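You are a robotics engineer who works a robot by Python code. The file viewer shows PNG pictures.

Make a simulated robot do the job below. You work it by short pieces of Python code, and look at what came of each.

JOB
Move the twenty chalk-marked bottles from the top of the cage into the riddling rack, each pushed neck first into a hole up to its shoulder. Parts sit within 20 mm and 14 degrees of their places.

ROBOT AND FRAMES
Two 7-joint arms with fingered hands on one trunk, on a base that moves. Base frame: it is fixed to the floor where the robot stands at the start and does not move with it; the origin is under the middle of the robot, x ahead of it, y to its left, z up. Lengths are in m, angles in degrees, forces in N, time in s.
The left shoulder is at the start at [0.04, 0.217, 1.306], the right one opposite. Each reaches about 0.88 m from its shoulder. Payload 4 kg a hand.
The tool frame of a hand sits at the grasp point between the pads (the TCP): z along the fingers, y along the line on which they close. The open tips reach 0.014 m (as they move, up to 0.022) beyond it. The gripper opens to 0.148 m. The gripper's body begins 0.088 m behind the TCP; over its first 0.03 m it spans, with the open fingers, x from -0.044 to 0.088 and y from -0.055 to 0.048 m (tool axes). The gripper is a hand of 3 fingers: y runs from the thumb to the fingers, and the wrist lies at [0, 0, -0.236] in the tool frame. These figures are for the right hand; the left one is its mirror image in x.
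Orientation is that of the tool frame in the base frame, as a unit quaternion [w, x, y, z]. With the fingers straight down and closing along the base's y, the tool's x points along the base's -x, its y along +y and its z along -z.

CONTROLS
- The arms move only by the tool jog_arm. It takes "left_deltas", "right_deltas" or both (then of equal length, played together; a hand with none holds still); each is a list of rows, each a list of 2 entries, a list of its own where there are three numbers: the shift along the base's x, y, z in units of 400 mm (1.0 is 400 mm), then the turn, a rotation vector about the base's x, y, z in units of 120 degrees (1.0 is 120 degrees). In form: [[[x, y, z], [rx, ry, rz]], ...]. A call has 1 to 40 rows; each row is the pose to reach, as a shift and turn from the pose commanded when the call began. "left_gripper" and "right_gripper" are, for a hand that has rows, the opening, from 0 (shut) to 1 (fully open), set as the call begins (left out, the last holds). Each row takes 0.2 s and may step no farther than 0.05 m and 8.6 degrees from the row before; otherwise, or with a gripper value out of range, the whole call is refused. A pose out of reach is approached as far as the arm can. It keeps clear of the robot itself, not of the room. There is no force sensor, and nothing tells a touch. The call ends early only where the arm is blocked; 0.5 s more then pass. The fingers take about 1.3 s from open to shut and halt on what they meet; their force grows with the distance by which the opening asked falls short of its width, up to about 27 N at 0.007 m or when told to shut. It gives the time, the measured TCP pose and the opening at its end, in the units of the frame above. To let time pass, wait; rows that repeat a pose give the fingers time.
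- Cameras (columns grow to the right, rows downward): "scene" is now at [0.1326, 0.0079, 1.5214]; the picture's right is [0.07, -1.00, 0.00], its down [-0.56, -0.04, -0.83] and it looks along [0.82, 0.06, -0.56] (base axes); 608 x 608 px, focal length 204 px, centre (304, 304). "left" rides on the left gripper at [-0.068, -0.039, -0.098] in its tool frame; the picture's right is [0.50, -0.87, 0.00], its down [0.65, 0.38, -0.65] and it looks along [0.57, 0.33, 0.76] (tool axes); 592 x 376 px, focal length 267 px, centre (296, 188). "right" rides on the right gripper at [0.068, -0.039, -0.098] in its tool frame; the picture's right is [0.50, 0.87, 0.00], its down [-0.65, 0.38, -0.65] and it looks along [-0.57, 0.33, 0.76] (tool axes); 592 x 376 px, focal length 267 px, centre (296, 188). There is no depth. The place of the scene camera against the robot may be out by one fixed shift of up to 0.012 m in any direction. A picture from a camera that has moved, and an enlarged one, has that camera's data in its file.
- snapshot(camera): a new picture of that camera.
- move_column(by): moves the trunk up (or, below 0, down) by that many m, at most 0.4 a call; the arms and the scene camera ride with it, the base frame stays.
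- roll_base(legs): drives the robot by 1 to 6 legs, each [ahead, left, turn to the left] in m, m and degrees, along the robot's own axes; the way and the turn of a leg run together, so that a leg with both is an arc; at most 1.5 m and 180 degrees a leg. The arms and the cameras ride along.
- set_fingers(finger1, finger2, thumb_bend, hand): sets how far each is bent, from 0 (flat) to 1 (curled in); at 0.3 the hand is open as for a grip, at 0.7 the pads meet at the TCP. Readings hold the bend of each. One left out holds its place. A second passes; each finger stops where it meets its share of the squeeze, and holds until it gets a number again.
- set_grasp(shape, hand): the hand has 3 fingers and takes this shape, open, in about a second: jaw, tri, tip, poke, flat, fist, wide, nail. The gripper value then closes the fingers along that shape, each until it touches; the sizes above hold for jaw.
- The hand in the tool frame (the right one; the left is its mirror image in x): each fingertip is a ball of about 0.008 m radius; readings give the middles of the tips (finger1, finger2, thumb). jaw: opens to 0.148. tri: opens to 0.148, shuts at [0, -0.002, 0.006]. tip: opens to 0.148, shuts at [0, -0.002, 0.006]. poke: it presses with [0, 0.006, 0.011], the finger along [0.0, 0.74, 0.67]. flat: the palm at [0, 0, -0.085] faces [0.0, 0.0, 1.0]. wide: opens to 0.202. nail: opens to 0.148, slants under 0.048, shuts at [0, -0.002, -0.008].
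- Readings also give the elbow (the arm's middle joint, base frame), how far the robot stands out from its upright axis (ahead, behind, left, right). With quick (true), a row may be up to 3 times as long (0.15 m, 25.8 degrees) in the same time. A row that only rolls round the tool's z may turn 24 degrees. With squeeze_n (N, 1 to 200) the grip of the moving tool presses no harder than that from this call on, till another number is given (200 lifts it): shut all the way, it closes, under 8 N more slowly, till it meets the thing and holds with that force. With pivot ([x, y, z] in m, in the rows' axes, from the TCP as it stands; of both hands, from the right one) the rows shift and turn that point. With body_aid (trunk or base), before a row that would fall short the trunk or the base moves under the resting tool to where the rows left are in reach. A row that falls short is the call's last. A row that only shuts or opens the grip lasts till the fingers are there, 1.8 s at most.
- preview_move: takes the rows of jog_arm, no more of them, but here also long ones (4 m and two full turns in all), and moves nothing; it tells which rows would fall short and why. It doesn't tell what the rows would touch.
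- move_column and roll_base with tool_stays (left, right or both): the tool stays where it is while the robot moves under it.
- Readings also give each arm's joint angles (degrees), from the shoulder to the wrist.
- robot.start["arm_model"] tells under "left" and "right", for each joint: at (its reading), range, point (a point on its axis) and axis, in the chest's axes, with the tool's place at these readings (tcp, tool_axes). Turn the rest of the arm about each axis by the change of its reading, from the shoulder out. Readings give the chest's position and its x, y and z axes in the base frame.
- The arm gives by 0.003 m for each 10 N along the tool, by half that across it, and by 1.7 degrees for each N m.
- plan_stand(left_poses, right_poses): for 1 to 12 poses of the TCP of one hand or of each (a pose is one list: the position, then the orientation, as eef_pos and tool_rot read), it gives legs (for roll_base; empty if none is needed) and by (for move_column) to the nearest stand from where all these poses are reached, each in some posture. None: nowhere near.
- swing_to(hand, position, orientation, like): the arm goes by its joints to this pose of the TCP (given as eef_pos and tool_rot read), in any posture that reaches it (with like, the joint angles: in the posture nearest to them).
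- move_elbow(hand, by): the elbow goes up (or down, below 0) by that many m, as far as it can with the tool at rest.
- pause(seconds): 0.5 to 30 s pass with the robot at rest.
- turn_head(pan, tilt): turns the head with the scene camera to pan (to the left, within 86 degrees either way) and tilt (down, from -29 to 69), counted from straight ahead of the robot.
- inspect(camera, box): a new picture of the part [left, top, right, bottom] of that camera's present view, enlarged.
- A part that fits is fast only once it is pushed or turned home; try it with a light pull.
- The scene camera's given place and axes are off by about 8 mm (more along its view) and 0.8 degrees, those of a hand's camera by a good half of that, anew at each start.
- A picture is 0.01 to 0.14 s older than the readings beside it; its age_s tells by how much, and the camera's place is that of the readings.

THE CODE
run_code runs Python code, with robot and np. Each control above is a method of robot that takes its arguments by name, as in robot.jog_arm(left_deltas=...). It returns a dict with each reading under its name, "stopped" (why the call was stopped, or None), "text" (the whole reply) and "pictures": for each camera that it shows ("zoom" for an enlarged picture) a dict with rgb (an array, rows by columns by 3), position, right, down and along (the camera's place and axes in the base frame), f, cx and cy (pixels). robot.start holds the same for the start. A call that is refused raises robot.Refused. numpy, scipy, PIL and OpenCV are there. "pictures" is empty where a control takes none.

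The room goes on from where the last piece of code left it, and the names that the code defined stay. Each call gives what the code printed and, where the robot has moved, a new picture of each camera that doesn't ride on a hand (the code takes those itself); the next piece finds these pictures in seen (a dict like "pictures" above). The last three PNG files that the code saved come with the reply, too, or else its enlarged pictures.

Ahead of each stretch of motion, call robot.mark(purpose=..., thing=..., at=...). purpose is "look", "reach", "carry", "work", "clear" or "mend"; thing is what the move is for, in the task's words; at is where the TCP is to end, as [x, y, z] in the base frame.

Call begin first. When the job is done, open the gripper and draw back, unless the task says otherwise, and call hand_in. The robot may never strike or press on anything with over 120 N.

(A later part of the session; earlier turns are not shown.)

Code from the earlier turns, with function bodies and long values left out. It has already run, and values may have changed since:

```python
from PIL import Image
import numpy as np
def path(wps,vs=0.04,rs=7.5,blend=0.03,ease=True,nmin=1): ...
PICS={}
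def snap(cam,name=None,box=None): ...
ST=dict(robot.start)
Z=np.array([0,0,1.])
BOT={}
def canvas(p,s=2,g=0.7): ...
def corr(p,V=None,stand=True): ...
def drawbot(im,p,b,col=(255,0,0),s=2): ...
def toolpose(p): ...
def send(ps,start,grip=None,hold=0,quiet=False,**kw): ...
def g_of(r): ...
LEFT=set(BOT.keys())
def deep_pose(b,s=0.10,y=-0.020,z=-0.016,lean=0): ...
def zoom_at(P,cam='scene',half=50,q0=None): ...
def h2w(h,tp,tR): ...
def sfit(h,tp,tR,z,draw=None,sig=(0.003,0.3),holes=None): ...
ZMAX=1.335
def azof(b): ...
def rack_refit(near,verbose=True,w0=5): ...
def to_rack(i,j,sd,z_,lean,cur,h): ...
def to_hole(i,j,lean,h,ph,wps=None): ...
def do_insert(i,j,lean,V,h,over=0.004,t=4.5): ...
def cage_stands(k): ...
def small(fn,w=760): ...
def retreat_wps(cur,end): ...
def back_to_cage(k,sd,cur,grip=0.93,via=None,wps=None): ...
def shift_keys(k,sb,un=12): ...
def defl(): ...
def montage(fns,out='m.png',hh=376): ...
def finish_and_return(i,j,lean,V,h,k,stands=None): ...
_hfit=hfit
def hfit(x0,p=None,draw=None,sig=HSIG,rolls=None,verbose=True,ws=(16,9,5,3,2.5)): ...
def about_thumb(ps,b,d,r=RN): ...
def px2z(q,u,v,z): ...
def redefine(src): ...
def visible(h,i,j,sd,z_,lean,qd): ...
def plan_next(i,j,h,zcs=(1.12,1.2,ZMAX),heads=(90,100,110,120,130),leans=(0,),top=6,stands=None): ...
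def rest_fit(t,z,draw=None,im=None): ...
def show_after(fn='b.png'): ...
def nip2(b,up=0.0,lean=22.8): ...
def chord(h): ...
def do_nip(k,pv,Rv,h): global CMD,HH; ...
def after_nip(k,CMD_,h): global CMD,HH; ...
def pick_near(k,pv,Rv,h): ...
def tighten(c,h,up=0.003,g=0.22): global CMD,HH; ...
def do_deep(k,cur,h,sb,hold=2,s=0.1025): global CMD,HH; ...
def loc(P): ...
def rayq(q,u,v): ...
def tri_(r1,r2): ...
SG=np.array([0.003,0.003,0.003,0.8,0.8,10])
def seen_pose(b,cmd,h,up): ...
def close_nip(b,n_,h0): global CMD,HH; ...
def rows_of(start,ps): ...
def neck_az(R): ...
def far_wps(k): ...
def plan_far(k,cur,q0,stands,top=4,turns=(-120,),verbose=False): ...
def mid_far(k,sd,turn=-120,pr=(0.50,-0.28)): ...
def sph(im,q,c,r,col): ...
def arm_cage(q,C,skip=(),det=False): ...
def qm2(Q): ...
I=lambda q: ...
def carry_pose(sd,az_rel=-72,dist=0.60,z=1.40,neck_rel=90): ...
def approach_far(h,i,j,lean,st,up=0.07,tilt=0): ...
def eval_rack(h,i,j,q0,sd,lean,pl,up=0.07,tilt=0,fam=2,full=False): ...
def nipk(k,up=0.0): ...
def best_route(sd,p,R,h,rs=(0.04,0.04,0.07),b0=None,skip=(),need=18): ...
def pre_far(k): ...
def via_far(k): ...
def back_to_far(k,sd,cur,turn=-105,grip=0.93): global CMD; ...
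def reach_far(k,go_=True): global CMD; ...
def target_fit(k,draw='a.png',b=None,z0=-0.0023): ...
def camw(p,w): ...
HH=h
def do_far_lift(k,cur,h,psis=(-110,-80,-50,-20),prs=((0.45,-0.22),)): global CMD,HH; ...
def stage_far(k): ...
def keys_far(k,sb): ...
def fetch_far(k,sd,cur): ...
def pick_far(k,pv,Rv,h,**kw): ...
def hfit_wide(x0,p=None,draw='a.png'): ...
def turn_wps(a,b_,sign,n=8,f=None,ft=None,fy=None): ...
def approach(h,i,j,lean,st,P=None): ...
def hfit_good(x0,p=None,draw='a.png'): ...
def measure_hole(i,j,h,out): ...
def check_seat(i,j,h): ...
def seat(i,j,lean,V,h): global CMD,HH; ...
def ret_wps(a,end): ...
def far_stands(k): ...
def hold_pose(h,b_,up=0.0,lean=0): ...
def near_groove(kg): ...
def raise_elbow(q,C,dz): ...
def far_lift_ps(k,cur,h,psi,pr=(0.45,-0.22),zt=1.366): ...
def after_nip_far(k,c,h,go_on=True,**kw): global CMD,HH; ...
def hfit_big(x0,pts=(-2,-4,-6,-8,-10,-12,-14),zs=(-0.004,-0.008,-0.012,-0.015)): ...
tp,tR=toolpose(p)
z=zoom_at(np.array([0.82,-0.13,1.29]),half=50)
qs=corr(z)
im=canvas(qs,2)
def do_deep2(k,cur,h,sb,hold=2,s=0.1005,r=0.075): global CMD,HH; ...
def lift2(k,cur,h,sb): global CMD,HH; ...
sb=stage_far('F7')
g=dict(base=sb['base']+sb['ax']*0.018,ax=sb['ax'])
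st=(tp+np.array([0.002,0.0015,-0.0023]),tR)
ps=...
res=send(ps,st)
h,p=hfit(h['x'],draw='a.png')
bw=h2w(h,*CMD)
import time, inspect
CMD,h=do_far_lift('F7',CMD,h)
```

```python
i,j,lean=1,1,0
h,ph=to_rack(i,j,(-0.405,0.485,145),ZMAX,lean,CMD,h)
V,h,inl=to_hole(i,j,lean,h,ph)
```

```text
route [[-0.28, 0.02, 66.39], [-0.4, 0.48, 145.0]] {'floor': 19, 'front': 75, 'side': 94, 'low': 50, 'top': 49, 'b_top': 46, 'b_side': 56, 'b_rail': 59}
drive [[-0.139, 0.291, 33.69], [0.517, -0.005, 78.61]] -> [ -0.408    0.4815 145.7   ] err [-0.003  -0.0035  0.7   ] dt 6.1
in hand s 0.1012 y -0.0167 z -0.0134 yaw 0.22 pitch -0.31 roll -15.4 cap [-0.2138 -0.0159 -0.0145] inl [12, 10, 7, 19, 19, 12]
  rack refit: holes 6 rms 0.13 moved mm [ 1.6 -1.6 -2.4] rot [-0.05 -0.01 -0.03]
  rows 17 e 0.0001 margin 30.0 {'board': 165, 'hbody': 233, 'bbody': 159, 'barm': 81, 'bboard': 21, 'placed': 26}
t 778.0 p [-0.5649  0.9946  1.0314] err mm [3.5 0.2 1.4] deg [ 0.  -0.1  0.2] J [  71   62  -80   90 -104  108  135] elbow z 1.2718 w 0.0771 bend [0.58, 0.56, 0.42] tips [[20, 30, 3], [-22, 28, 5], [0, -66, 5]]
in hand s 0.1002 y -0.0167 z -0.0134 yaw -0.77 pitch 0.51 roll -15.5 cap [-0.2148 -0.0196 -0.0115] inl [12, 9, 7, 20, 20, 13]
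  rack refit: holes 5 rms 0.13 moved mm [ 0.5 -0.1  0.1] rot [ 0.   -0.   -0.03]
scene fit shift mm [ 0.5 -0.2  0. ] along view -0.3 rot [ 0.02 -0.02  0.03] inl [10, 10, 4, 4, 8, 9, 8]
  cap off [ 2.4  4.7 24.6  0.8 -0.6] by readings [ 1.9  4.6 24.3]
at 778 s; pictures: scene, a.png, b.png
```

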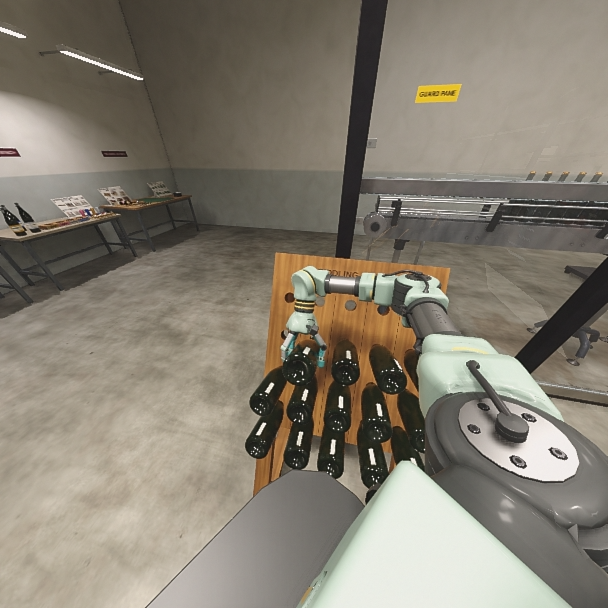

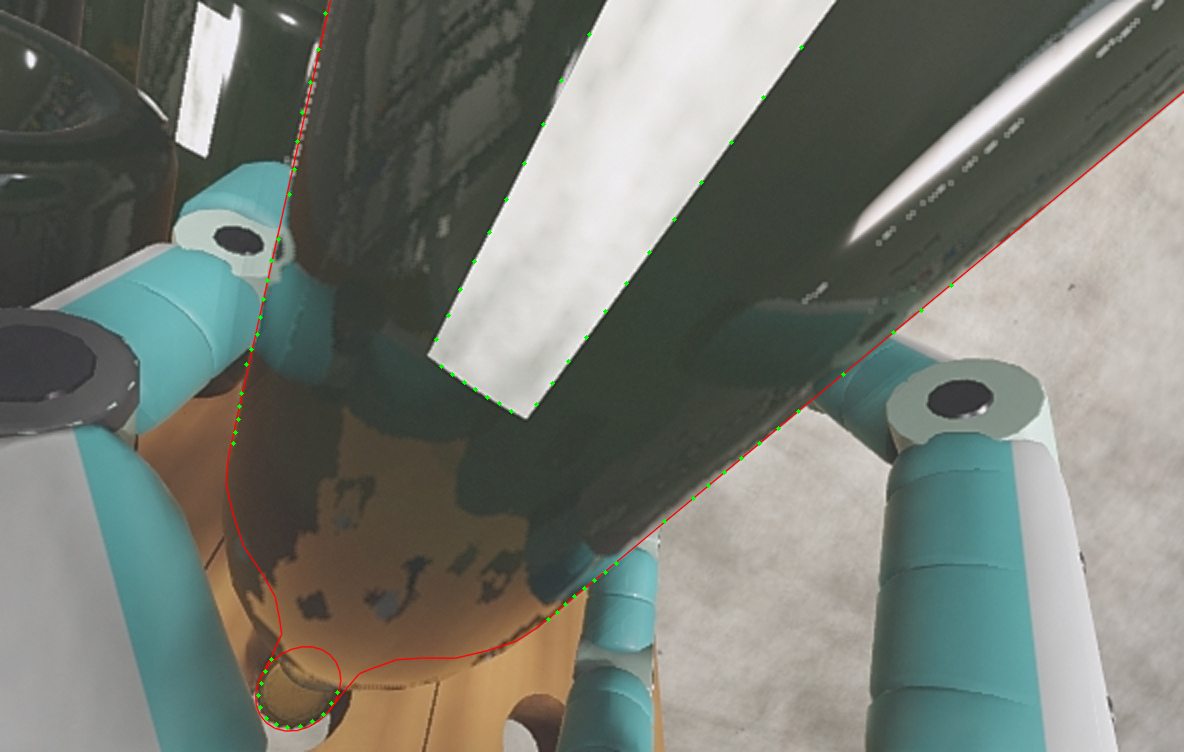

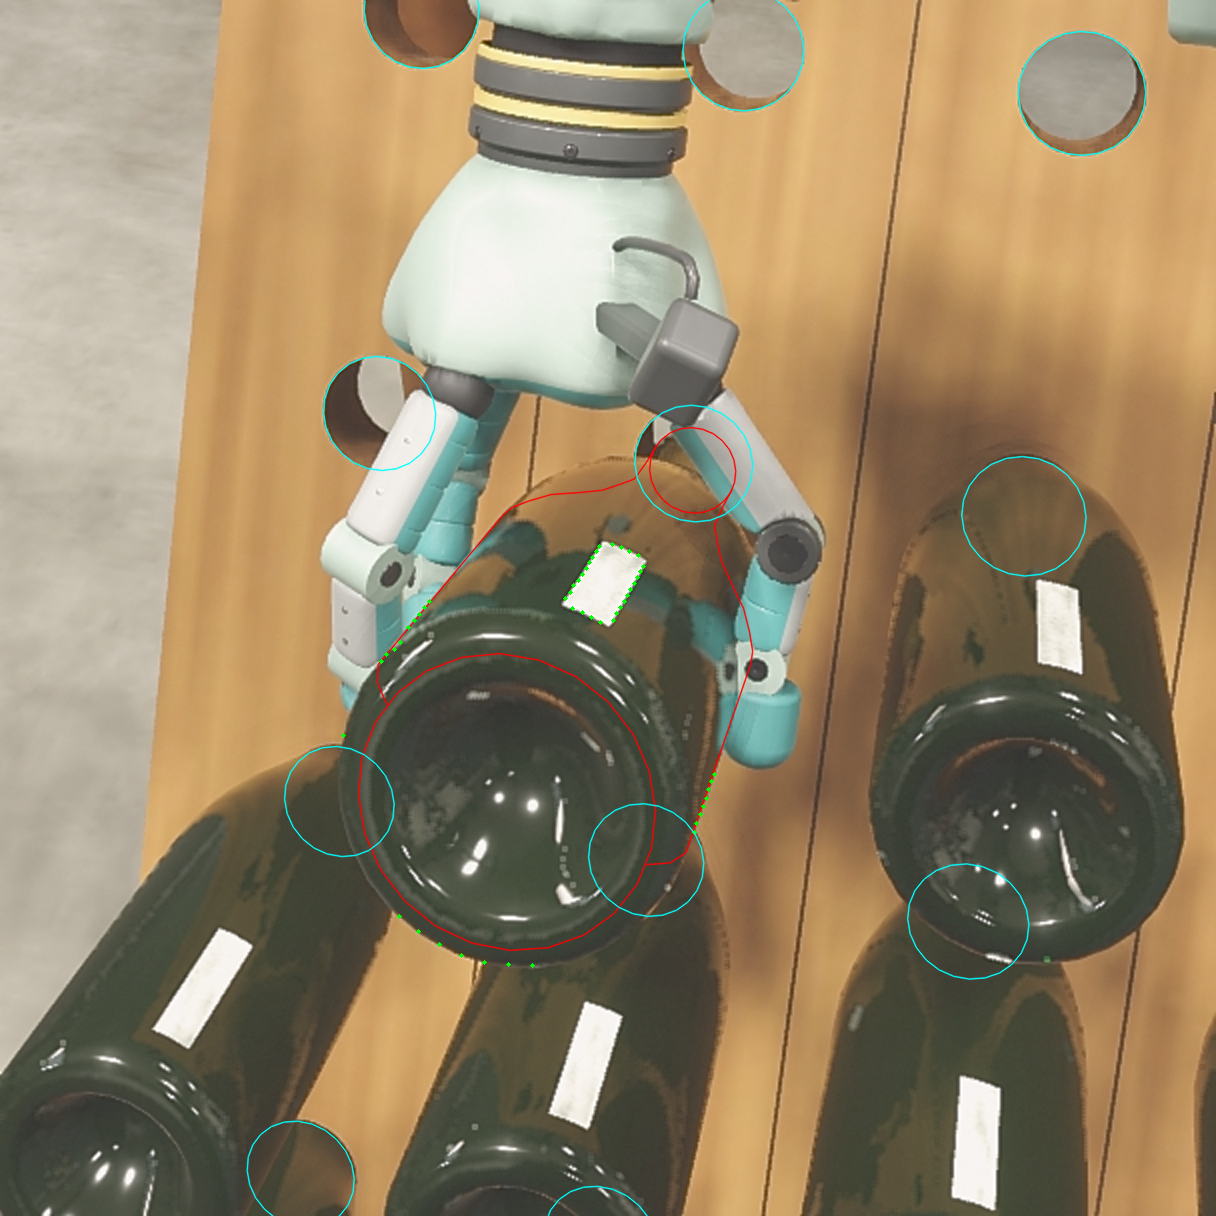

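```python
CMD,h=seat(i,j,lean,V,h)
montage(['a.png','b.png'])
src=inspect.getsource(stage_far).replace("(0.008 if k=='F9' else 0.002)","(0.008 if k=='F9' else 0.02)");redefine(src)
print(BOT['F6'],BOT['F7'])
q=np.radians(ST['right_joint angles'])
for t in plan_far('F6',CMD,q,far_stands('F6'),8,turns=(-105,)): print(t)
```

```text
t 780.6 p [-0.5682  1.086   0.9605] err mm [-0.6 -0.1  6. ] deg [-0.6 -0.6 -1.3] J [  70   54  -84   62 -106  106  115] elbow z 1.2493 w 0.0767 bend [0.58, 0.57, 0.42] tips [[20, 30, 3], [-21, 28, 4], [0, -66, 5]]
in hand s 0.1008 y -0.0170 z -0.0136 yaw -0.61 pitch -0.21 roll -15.6 cap [-0.2142 -0.0193 -0.0144] inl [12, 9, 7, 12, 19, 3]
scene fit shift mm [-0.9 -0.1 -0.4] along view 0.4 rot [ 0.01 -0.03  0.02] inl [10, 10, 4, 4, 10, 8, 17]
  seated: cap off [  2.8   9.3 -86.6   1.1   4.6]
    return dict(base=b['base']+fvec(b)*0.095+b['ax']*(0.008 if k=='F9' else 0.02),ax=b['ax'])

{'base': array([0.8655, 0.0487, 1.2722]), 'ax': array([-0.9996, -0.0279, -0.    ]), 'roll': np.float64(0.16288635989792202)} {'base': array([ 0.8683, -0.0463,  1.2722]), 'ax': array([-0.9996, -0.0279, -0.    ]), 'roll': np.float64(-0.08203633355584732)}
(17.5, 19, 3, (0.03, 0.11, 34), -105, 25, 0.622, [116, 59, -108, 57, -96, 109, -93])
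(17.0, 18, 3, (0.015, 0.05, 40), -105, 24, 0.623, [117, 60, -108, 57, -97, 107, -89])
(16.6, 19, 4, (0.045, 0.11, 28), -105, 25, 0.624, [112, 51, -104, 56, -95, 107, -92])
(16.5, 18, 4, (0.03, 0.05, 34), -105, 24, 0.625, [112, 53, -104, 57, -96, 106, -87])
(16.4, 23, 3, (0.03, -0.01, 40), -105, 17, 0.616, [114, 56, -104, 61, -97, 104, -79])
(16.1, 24, 3, (0.045, 0.05, 34), -105, 18, 0.611, [113, 56, -103, 63, -96, 105, -82])
(15.8, 22, 4, (0.045, -0.01, 34), -105, 18, 0.62, [110, 49, -100, 60, -97, 103, -78])
(15.7, 18, 4, (0.045, 0.17, 28), -105, 26, 0.626, [115, 56, -108, 55, -96, 111, -100])
at 783 s; pictures: scene, m.png
```

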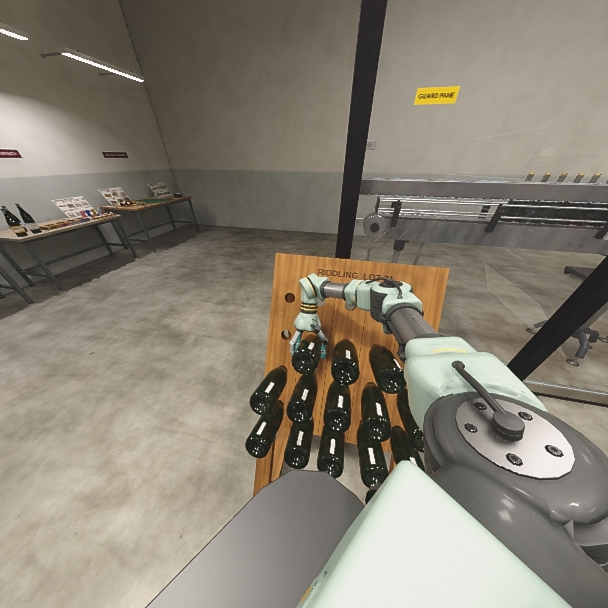

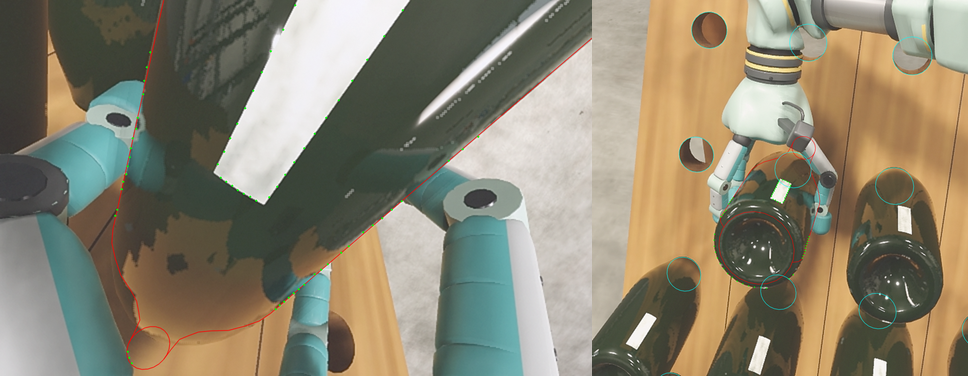

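```python
redefine(inspect.getsource(after_nip_far).replace("do_deep(k,CMD,h,sb)","do_deep2(k,CMD,h,sb)").replace("do_lift(k,CMD,h,sb,lift=0.07)","lift2(k,CMD,h,sb)"))
redefine(inspect.getsource(far_wps).replace("s=0.1025","s=0.1005").replace("b['ax']*0.02,","b['ax']*0.04,"))
k='F6'
pv,Rv,h=fetch_far(k,(0.035,0.09,34),CMD)
montage(['a.png','b.png'])
```

```text
rows 21 e 0.0002 margin 32.0 {'board': 40, 'hbody': 249, 'placed': 11} [[-0.28, 0.15, 67.51], [0.04, 0.09, 34.0]] {'floor': 20, 'front': 54, 'side': 38, 'low': 50, 'top': 25}
t 789.5 p [-0.7011  0.9783  1.3411] err mm [1.1 5.6 0. ] deg [ 0.  -0.2 -0. ] J [ 123   35 -100   78 -114  133   42] elbow z 1.4975 w 0.1382 bend [0.33, 0.33, 0.32] tips [[67, 38, 6], [-66, 38, 6], [0, -77, 6]]
drive [[-0.385, -0.03, -78.19], [0.156, -0.285, -33.51]] -> [ 0.0333  0.0904 33.6   ] err [-0.0017  0.0004 -0.4   ] dt 6.4
right t 795.9 p [0.6048 0.183  1.3438] q [-0.003, -0.619, 0.785, -0.001] w 0.1382 bend [0.33, 0.33, 0.32] J [122.8, 35.3, -99.8, 77.7, -114.5, 132.6, 41.9] elbow [0.5167, -0.0731, 1.5001] base [0.0333, 0.0904, 33.6] chest z 1.3316
  rest (1, 1) depth 88.3 yaw -0.3 sag 6.5 roll -15 [10, 10, 4, 4, 10, 10, 16]
rows 14 e 0.0001 margin [32. 58. 21. 20. 47. 32. 67.] reach 0.623 (24, 'front') {'front': 216, 'side': 334, 'low': 50, 'top': 19} | every row is in reach | expect [126, 45, -117, 42, -103, 126, -105]
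t 800.0 p [0.7622 0.0167 1.3506] err mm [ 2.9 -0.8 -1.9] deg [ 0.1  0.2 -0.2] J [ 127   46 -117   44 -103  126 -104] elbow z 1.4857 w 0.1382 bend [0.33, 0.33, 0.32] tips [[67, 38, 6], [-66, 38, 6], [0, -77, 6]]
  elbow [0.5147, -0.148, 1.4857]
in hand s 0.1052 y -0.0047 z 0.0806 yaw 0.26 pitch 0.12 roll 5.7 cap [-0.2098 -0.0037  0.0811] inl [12, 10, 7, 18, 26, 10]
  hand seen - given mm [-0.1  3.  -2.9] used [-0.   3.  -2.7] deg [ 0.   -0.01 -0.11]
at 800 s; pictures: scene, m.png
```

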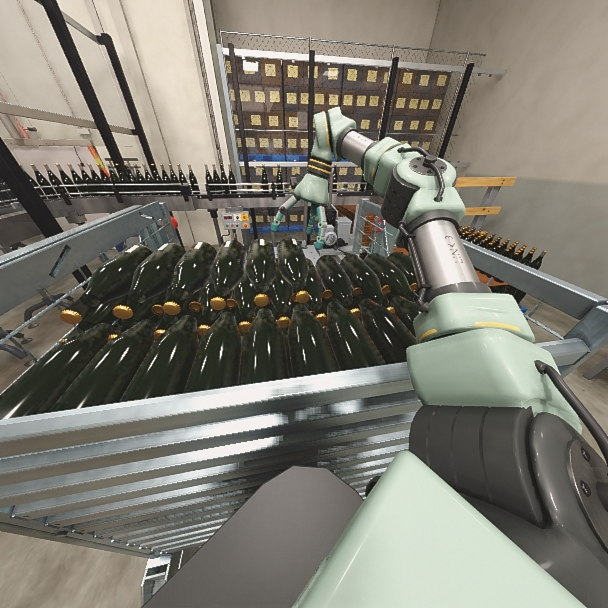

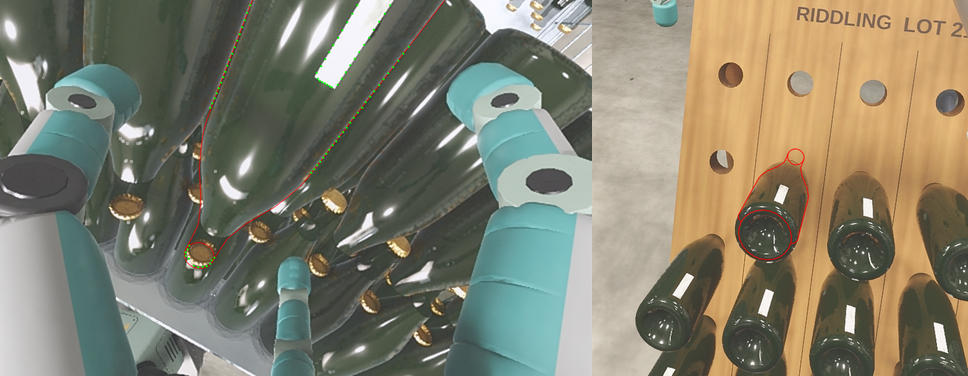

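```python
c,h=do_nip(k,pv,Rv,h);print(ST['right_elbow'],defl(),chord(h))
```

```text
t 802.0 p [0.7628 0.0234 1.2645] err mm [-0.3 -2.3  5.1] deg [-0.1 -0.7  0. ] J [ 116   58 -107   60  -97  107  -89] elbow z 1.4221 w 0.1277 bend [0.35, 0.36, 0.36] tips [[63, 36, 6], [-62, 36, 6], [0, -73, 6]]
in hand s 0.1040 y -0.0208 z 0.0014 yaw -0.23 pitch -0.35 roll 1.0 cap [-0.211  -0.0217  0.0001] inl [12, 10, 7, 17, 24, 9]
  close1 803.3 [0.48, 0.4, 0.38] [1.5, -1.5]
  close2 804.5 [0.51, 0.39, 0.39] [4.0, -1.1] [0.0069 0.0061 0.0047]
in hand s 0.1015 y -0.0236 z 0.0009 yaw -0.38 pitch -0.00 roll 0.4 cap [-0.2135 -0.025   0.0009] inl [12, 10, 7, 14, 25, 10]
  chord mm -4.7
[0.5223, -0.1952, 1.4243] [4.0, -1.1] -0.004700552431018125
at 804 s; pictures: scene, a.png
```

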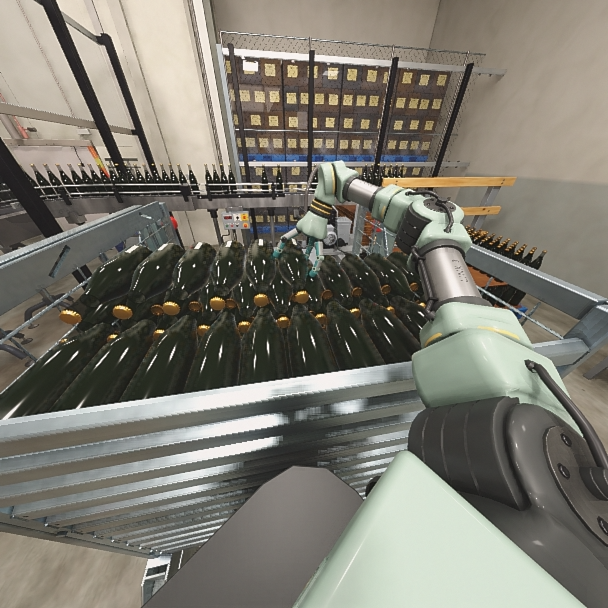

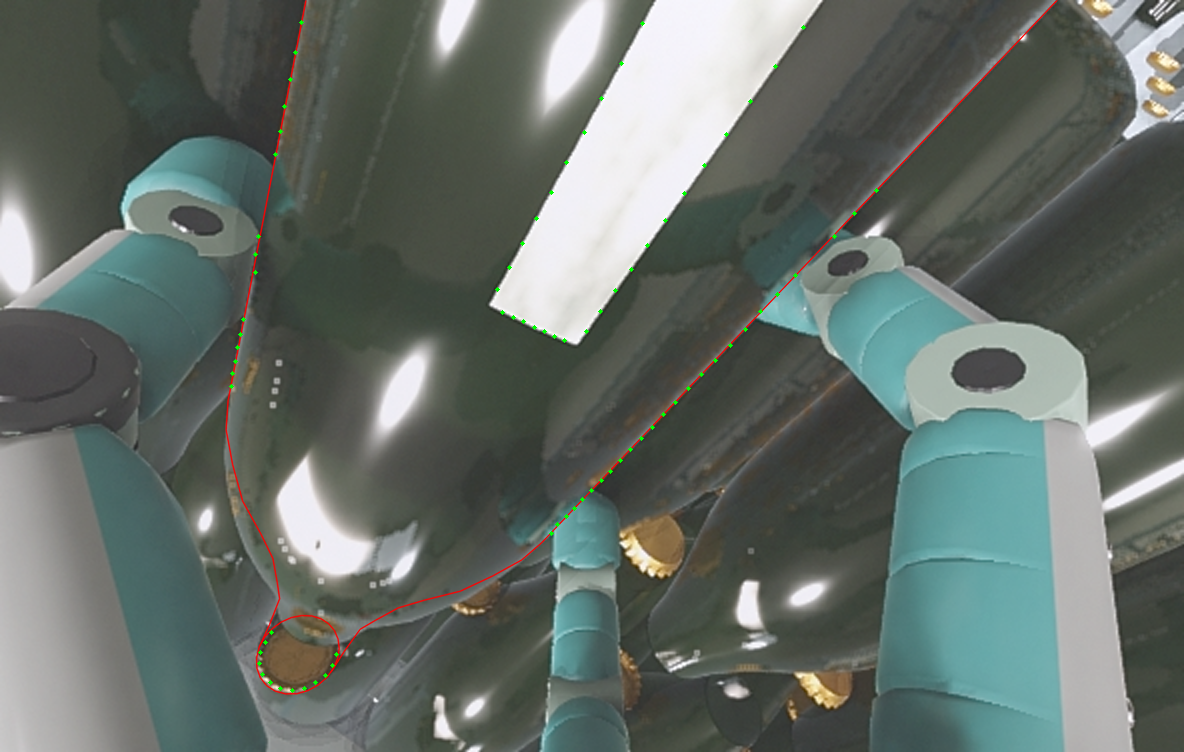

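```python
b=BOT[k]
c2=about_thumb(c,b,2.0);c2=(c2[0]+Z*0.0005,c2[1])
res=send([c2]*3,c,grip=0.24,quiet=True);CMD=c=c2
print(ST['right_bend'],defl(),ST['right_fingertips'])
h,p=hfit(h['x'],draw='a.png',sig=SG);HH=h;print(chord(h))
```

```text
[0.59, 0.53, 0.41] [12.4, 6.2] [[0.0196, 0.0256, 0.0034], [-0.0315, 0.0253, 0.0059], [-0.0001, -0.0718, 0.0046]]
in hand s 0.1009 y -0.0219 z 0.0002 yaw -0.59 pitch 0.36 roll 0.5 cap [-0.2141 -0.0241  0.0015] inl [13, 11, 7, 11, 19, 11]
-0.00445654496791075
at 806 s; pictures: scene, a.png
```

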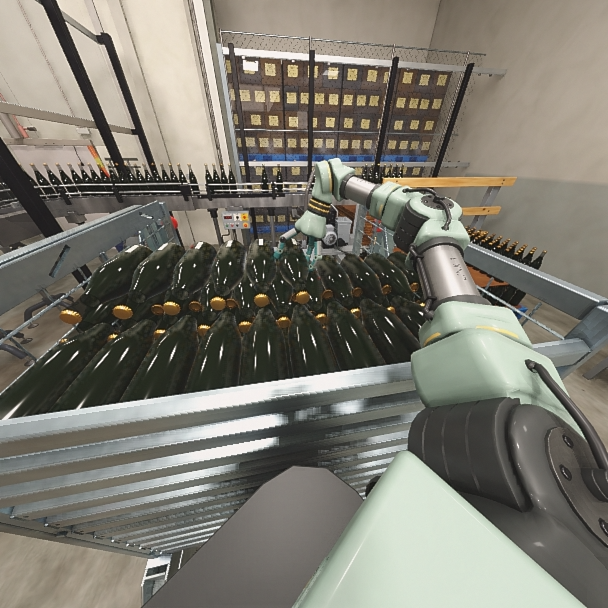

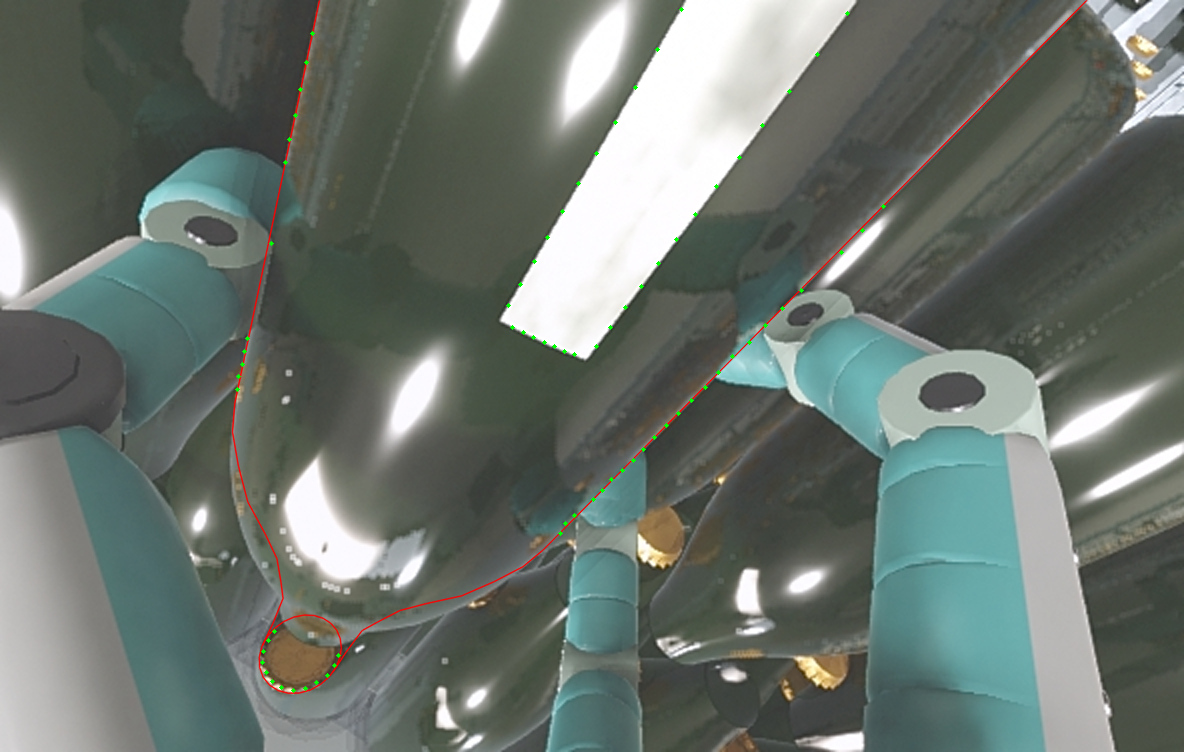

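```python
CMD,h=after_nip_far(k,c,h,go_on=False)
```

```text
rows 11 {'front': 346, 'side': 320, 'low': 33, 'top': 16, 'b_top': 22, 'b_side': 347, 'b_rail': 187} margin 24.0
t 808.5 p [ 0.7377 -0.0607  1.3108] err mm [-10.3  10.7  41.6] deg [ 2.9 -1.4  0.6] J [ 131   58 -121   59 -110  124 -103] elbow z 1.463 w 0.0783 bend [0.77, 0.74, 0.61] tips [[2, -3, -6], [-5, 5, -5], [0, -16, -5]]
in hand s 0.1009 y -0.0207 z 0.0001 yaw -1.03 pitch -0.65 roll 3.2 cap [-0.2141 -0.0246 -0.0024] inl [1, 2, 0, 6, 11, 0]
  staged off mm [ 0.  -1.2 -1. ] ax [-0.     0.01   0.016]
Traceback (most recent call last):
  File "code245", line 1, in <module>
    CMD,h=after_nip_far(k,c,h,go_on=False)
          ~~~~~~~~~~~~~^^^^^^^^^^^^^^^^^^^
AssertionError: slipped in shift
at 809 s; pictures: scene, a.png
```

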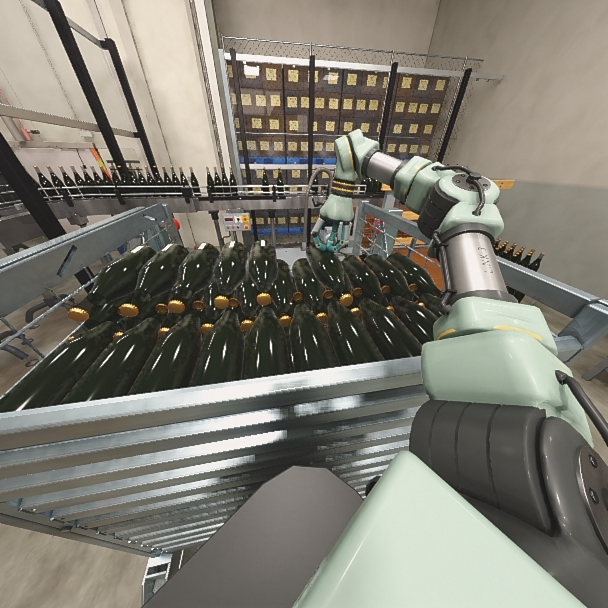

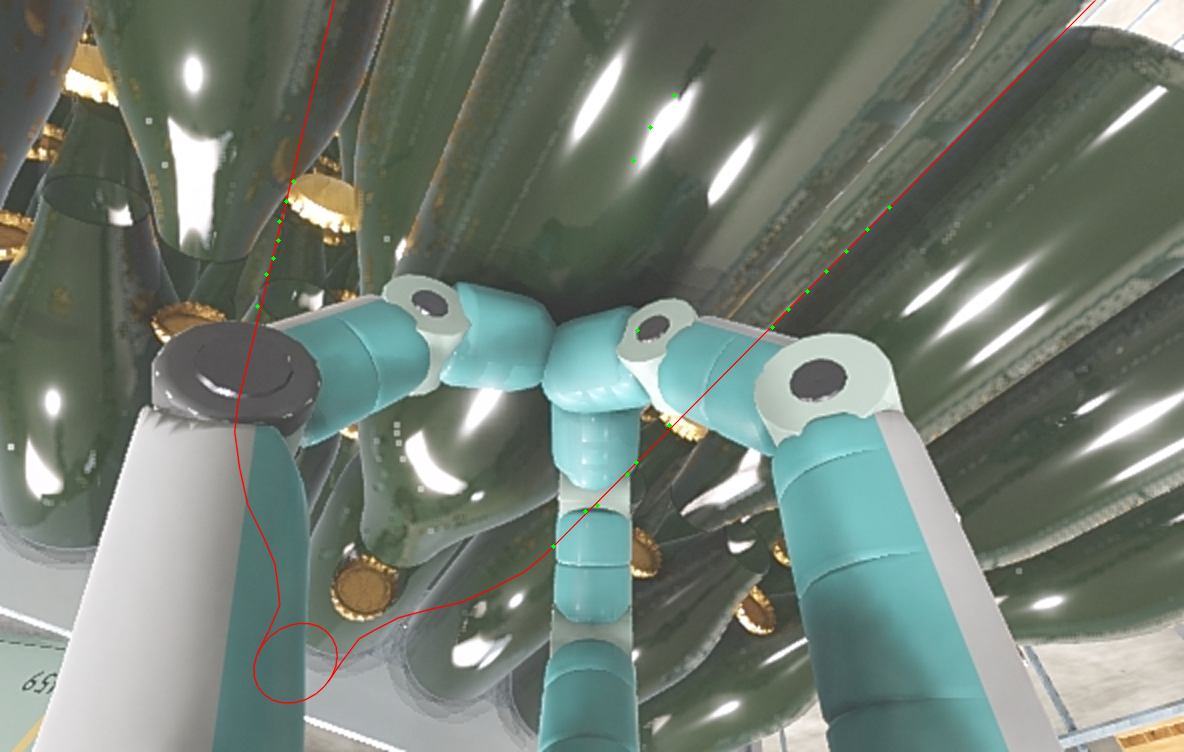

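```python
print(ST.get('text'))
p=snap('right');print(toolpose(p),CMD)
```

```text
clock: 808.5
left_eef_pos: [0.0911, 0.5592, 1.4826]
left_tool_rot: [0.0, 0.92, -0.392, 0.001]
left_gripper_width: 0.1478
left_shape: jaw
left_bend: [0.3, 0.3, 0.3]
left_fingertips: [[-0.0712, 0.0406, 0.006], [0.071, 0.04, 0.0064], [-0.0005, -0.082, 0.0051]]
left_joint angles: [166.0, 51.1, -122.3, 93.4, -119.1, 164.8, -24.6]
left_elbow: [-0.1372, 0.5575, 1.5702]
right_eef_pos: [0.7377, -0.0607, 1.3108]
right_tool_rot: [-0.074, 0.997, 0.023, 0.01]
right_gripper_width: 0.0783
right_shape: jaw
right_bend: [0.77, 0.74, 0.61]
right_fingertips: [[0.0025, -0.0029, -0.0057], [-0.0049, 0.0054, -0.0049], [-0.0002, -0.0157, -0.0047]]
right_joint angles: [131.2, 58.0, -121.1, 59.4, -110.5, 123.6, -102.7]
right_elbow: [0.4992, -0.2162, 1.463]
right joints allow a turn about the tool's z of: [290.0, -70.0]
trunk travel left (down, up): [-0.502, 0.003]
robot x, y, heading: [0.0332, 0.0906, 33.7]
stands out: [0.596, 0.276, 0.574, 0.6]
chest position: [0.0307, 0.0973, 1.3317]
chest axes: [[0.8304, 0.5571, 0.0013], [-0.5571, 0.8304, -0.0072], [-0.0051, 0.0052, 1.0]]
head pan, tilt: [-42.1, 36.0]
(array([ 0.7376, -0.0601,  1.311 ]), array([[ 0.9987,  0.0488,  0.0172],
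       [ 0.0458, -0.9884,  0.1447],
       [ 0.0241, -0.1437, -0.9893]])) (array([ 0.748 , -0.0714,  1.2692]), array([[ 0.9994,  0.034 , -0.0065],
       [ 0.0344, -0.9946,  0.0974],
       [-0.0031, -0.0976, -0.9952]]))
at 809 s; pictures: none, as the robot has not moved
```

```python
robot.mark(purpose='mend',thing='chalk-marked bottle that slipped into the free groove',at=[0.745,-0.068,1.345])
c0=CMD
ps=[(c0[0]+Z*0.046+np.array([-0.007,0.007,0]),c0[1]),(c0[0]+Z*0.066+np.array([-0.004,0.004,0]),c0[1])]
res=send(ps,c0);CMD=ps[-1]
print(res['text'][:300])
p=snap('right');Image.fromarray(p['rgb']).resize((1184,752)).save('a.png')
```

```text
t 810.5 p [ 0.7427 -0.0724  1.3354] err mm [-1.3 -5.   0.2] deg [-0.2 -0.3  0.1] J [ 135   54 -126   55 -113  130 -108] elbow z 1.4874 w 0.0486 bend [0.6, 0.61, 0.53] tips [[22, 13, 6], [-22, 13, 7], [0, -39, 6]]
clock: 810.5
left_eef_pos: [0.0969, 0.556, 1.4829]
left_tool_rot: [-0.001, 0.92, -0.392, 0.0]
left_gripper_width: 0.1478
left_shape: jaw
left_bend: [0.3, 0.3, 0.3]
left_fingertips: [[-0.0712, 0.0406, 0.006], [0.071, 0.04, 0.0064], [-0.0005, -0.082, 0.0051]]
left_joint angles: [167.1, 51.6, -123.4, 9
at 811 s; pictures: scene, a.png
```

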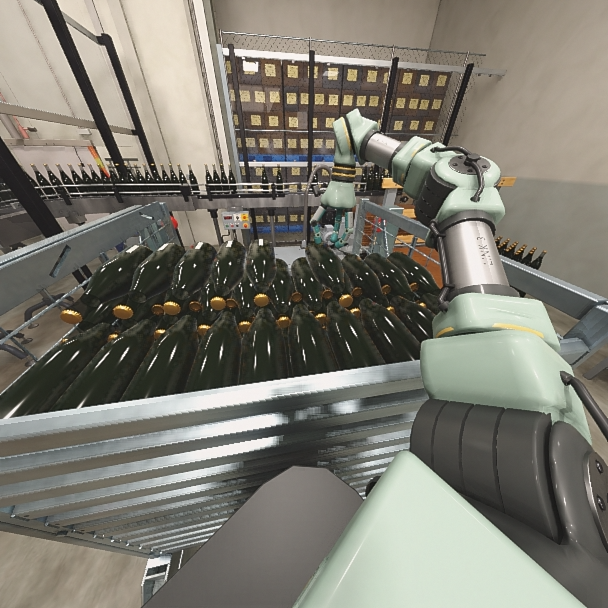

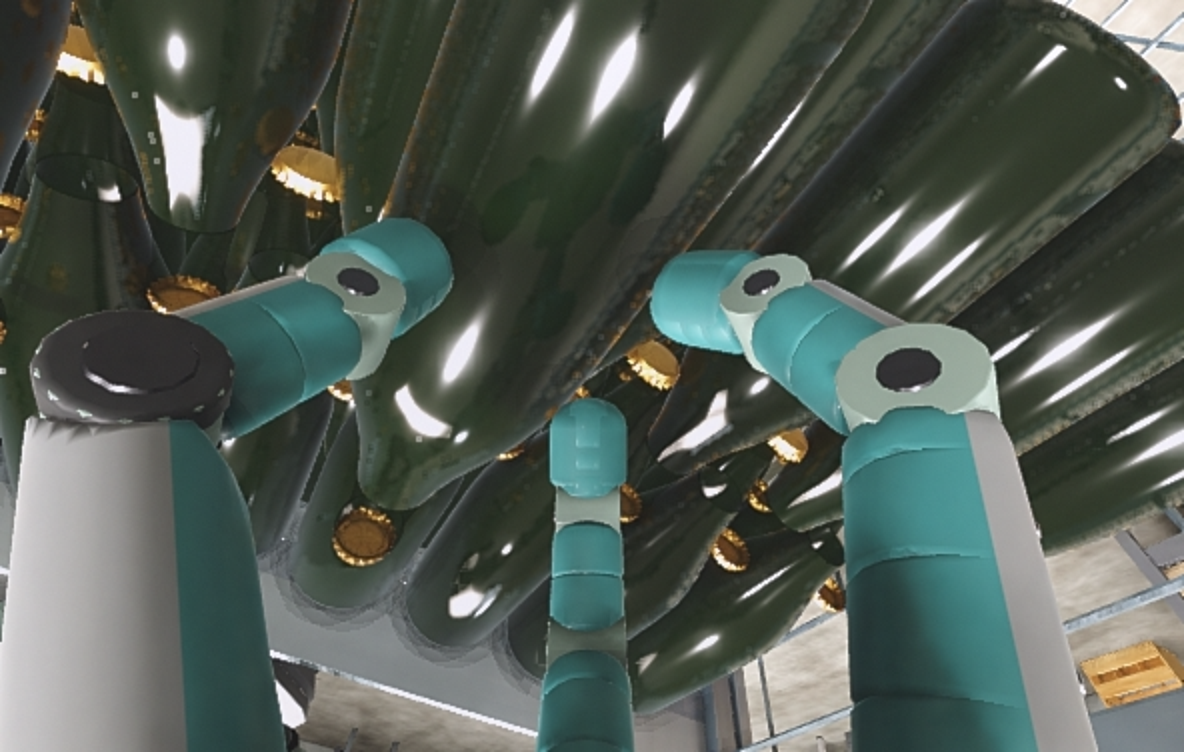

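```python
z=zoom_at(np.array([0.72,-0.05,1.28]),half=50);Image.fromarray(z['rgb']).save('b.png')
```

```text
    for w in(4,3,2):
        D=[]
        for n,(k,X,X2,Xi) in enumerate(s_feats(h2w(h,*P(x)),o)):
            u=proj(q,X);d=proj(q,X2)-u;d/=np.linalg.norm(d,axis=1)[:,None];N=np.stack([d[:,1],-d[:,0]],1);N*=np.sign(((u-proj(q,Xi))*N).sum(1))[:,None]
            e,ok=ssearch(z,u,N,w*sc_,0.12) if k=='sil' else search(z,q,X,N,'mark',w*sc_,-1,0.12);D.append((n,k,N,e,ok))
        c=max(w/4,0.6)
at 811 s; pictures: b.png
```

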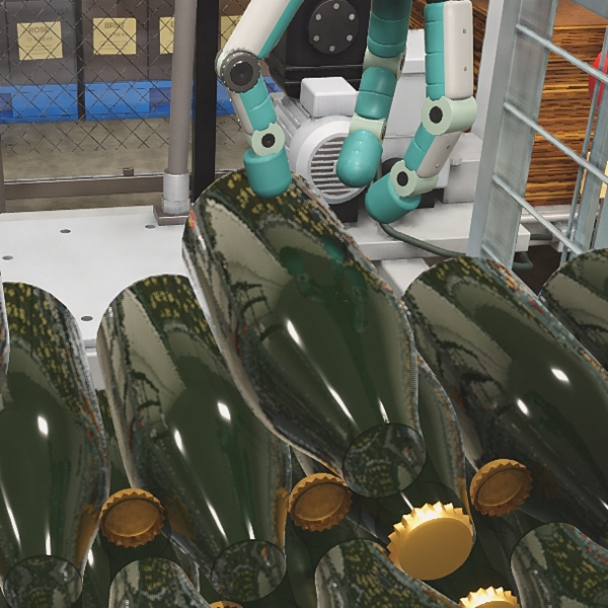

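```python
NOMARK=True
src=inspect.getsource(_hfit)
src=src.replace("            D.append((n,k,N,e,ok))","            if NOMARK and k=='mark': ok=ok&False\n            D.append((n,k,N,e,ok))").replace("if rolls is not None:","if rolls is not None and not NOMARK:")
redefine(src)
src=inspect.getsource(sfit).replace(";D.append((n,k,N,e,ok))",";ok=ok&(k=='sil' or not NOMARK);D.append((n,k,N,e,ok))");redefine(src)
sb=stage_far('F6');print(sb)
p=snap('right');q_=corr(p) if False else None
for dx in(-0.02,-0.01,0,0.01,0.02,0.03):
    bb=dict(base=sb['base']-sb['ax']*dx,ax=sb['ax'],roll=0)
    print('dx',dx);pv,Rv,h=target_fit('F6',b=bb,draw='t%d.png'%round(dx*100+2))
```

```text
{'base': array([ 0.8481, -0.0468,  1.2722]), 'ax': array([-0.9996, -0.0279, -0.    ])}
dx -0.02
in hand s 0.0932 y -0.0146 z 0.0625 yaw -0.46 pitch 0.00 roll -32.0 cap [-0.2218 -0.0164  0.0625] inl [7, 0, 0, 21, 20, 10]
  hand seen - given mm [-7.9  2.  -0.4] used [-8.2  2.  -1.2] deg [-0.    0.01  0.08]
dx -0.01
in hand s 0.0943 y -0.0146 z 0.0621 yaw -0.45 pitch -0.02 roll -14.6 cap [-0.2207 -0.0163  0.062 ] inl [4, 0, 0, 21, 15, 11]
  hand seen - given mm [ 1.1  2.4 -0.9] used [ 0.8  2.3 -1.4] deg [ 0.   -0.    0.07]
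dx 0
in hand s 0.0989 y -0.0150 z 0.0631 yaw -0.16 pitch -0.06 roll 67.0 cap [-0.216  -0.0156  0.0629] inl [10, 9, 0, 20, 19, 11]
  hand seen - given mm [6.3 2.  0.1] used [ 5.9  2.  -0.8] deg [ 0.   -0.02 -0.22]
dx 0.01
in hand s 0.1141 y -0.0146 z 0.0622 yaw -0.17 pitch -0.04 roll 60.9 cap [-0.2009 -0.0152  0.062 ] inl [8, 9, 6, 16, 19, 2]
  hand seen - given mm [ 1.2  2.3 -0.8] used [ 1.   2.3 -1.4] deg [ 0.  -0.  -0.2]
dx 0.02
in hand s 0.1171 y -0.0145 z 0.0621 yaw -0.10 pitch -0.04 roll 60.4 cap [-0.1979 -0.0149  0.062 ] inl [7, 8, 6, 15, 15, 2]
  hand seen - given mm [ 8.1  2.6 -0.8] used [ 8.   2.5 -1.4] deg [-0.    0.   -0.27]
dx 0.03
in hand s 0.1298 y -0.0147 z 0.0626 yaw -0.12 pitch -0.05 roll 71.6 cap [-0.1852 -0.0151  0.0624] inl [4, 4, 4, 12, 19, 0]
  hand seen - given mm [ 5.5  2.2 -0.4] used [ 5.3  2.2 -1.1] deg [ 0.   -0.   -0.26]
at 811 s; pictures: t3.png, t4.png, t5.png
```

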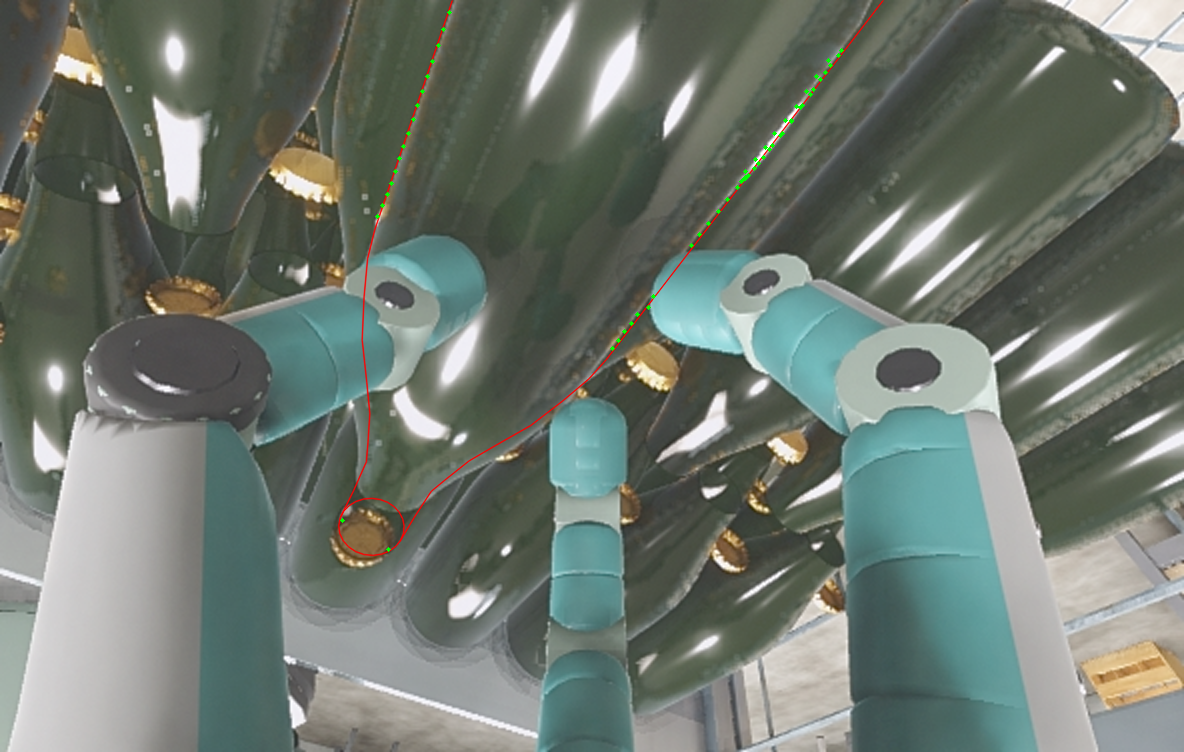

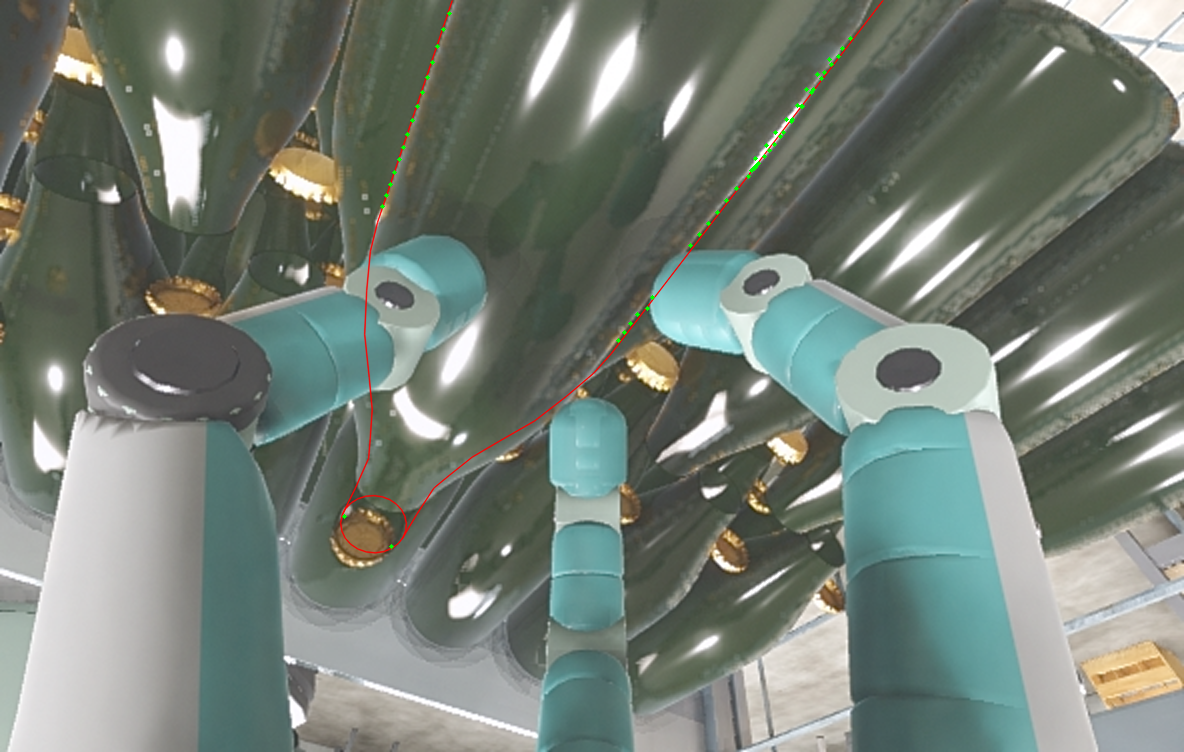

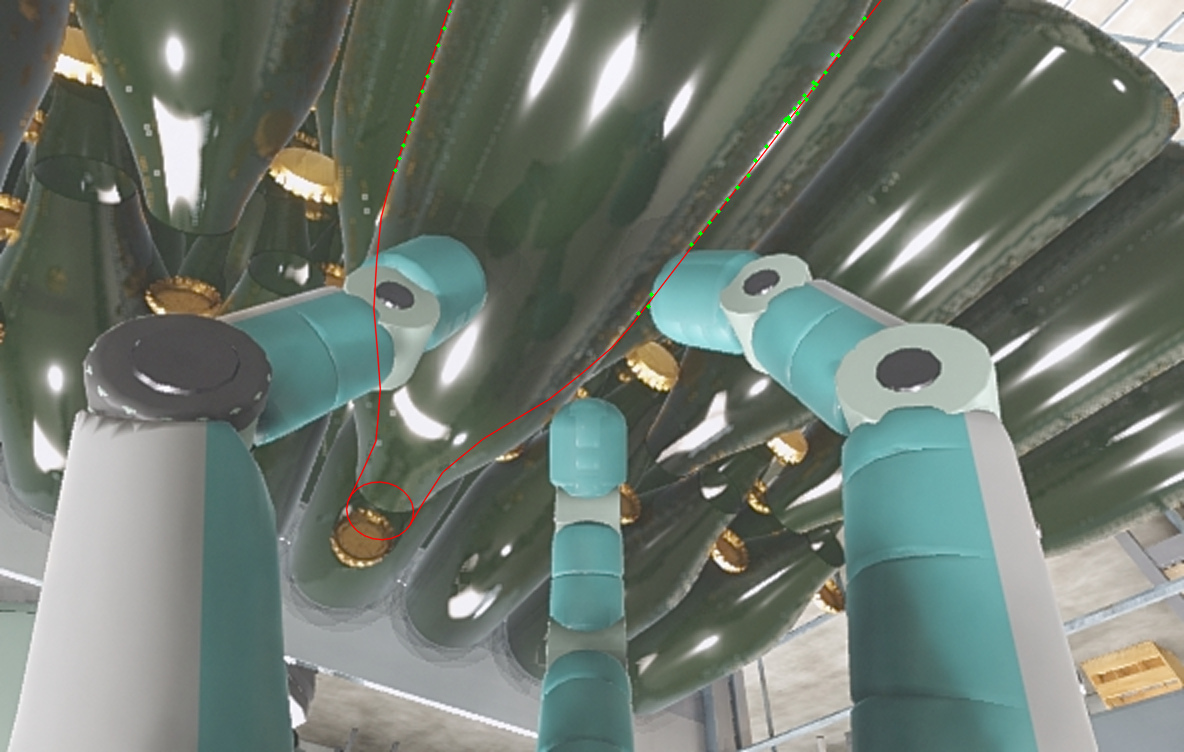

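```python
src=inspect.getsource(hfit);assert 'NOMARK' in src
redefine(src.replace('def hfit(','def _hfit(',1))
redefine('''def hfit(x0,p=None,draw=None,sig=HSIG,rolls=None,verbose=True,ws=(16,9,5,3,2.5)):
    p=p or snap('right');x0=np.array(x0,float);best=None
    for d in([0,0,0,0,0,0],[0,0,0.002,0,0,0],[0,0,-0.002,0,0,0],[0,0.0015,0.002,-0.7,0,0],[0,-0.0015,0,0.7,0,0],[0,0.0015,0,0,0.8,0],[0,0,0.003,-0.7,-0.7,0]):
        b_,_=_hfit(x0+np.array(d),p,None,sig,rolls,False,ws);sc=sum(b_['inl'])
        if best is None or sc>best[0]+1: best=(sc,b_,np.array(d))
    b_,_=_hfit(x0+best[2],p,draw,sig,rolls,verbose,ws)
    return b_,p
''')
for dx in(-0.016,-0.011,-0.006):
    bb=dict(base=sb['base']-sb['ax']*dx,ax=sb['ax'],roll=0)
    print('dx',dx);pv,Rv,h=target_fit('F6',b=bb,draw='a.png')
```

```text
dx -0.016
in hand s 0.0934 y -0.0146 z 0.0625 yaw -0.46 pitch -0.00 roll 0.0 cap [-0.2216 -0.0164  0.0625] inl [0, 0, 0, 21, 22, 10]
  hand seen - given mm [-4.1  2.1 -0.5] used [-4.4  2.1 -1.2] deg [-0.    0.01  0.08]
dx -0.011
in hand s 0.0939 y -0.0146 z 0.0623 yaw -0.46 pitch -0.01 roll 0.0 cap [-0.2211 -0.0164  0.0623] inl [0, 0, 0, 21, 19, 10]
  hand seen - given mm [ 0.4  2.3 -0.6] used [ 0.1  2.2 -1.3] deg [-0.    0.    0.08]
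dx -0.006
in hand s 0.0933 y -0.0149 z 0.0627 yaw -0.33 pitch -0.03 roll 0.0 cap [-0.2216 -0.0162  0.0625] inl [0, 0, 0, 18, 20, 11]
  hand seen - given mm [ 6.   2.2 -0.3] used [ 5.6  2.1 -1.1] deg [ 0.   -0.   -0.04]
    if unit(o-M([0.045],[0.])[0])@u>0.12:
        out=[('mark',M(s,ha*one),M(s+0.001,ha*one),M(s,0*one)),('mark',M(s,-ha*one),M(s+0.001,-ha*one),M(s,0*one)),('mark',M(0.0725+0*t,t),M(0.0725+0*t,t+0.02),M(0.06+0*t,t)),('mark',M(0.018+0*t,t),M(0.018+0*t,t+0.02),M(0.03+0*t,t))]
    v=o-bw['base'];so=v@a;v=v-a*so;D=np.linalg.norm(v);v/=D;w2=np.cross(a,v);ca=RB/D;sa=np.sqrt(1-ca*ca);s=np.linspace(0.013,0.06,10)
    for sg in(1,-1):
        X=bw['base']+np.outer(s,a)+RB*(ca*v+sg*sa*w2);out.append(('sil',X,X+a*0.001,X-0.005*sg*w2))
    ph_=np.linspace(105,255,20)*dg;rf=FIL
at 811 s; pictures: a.png
```

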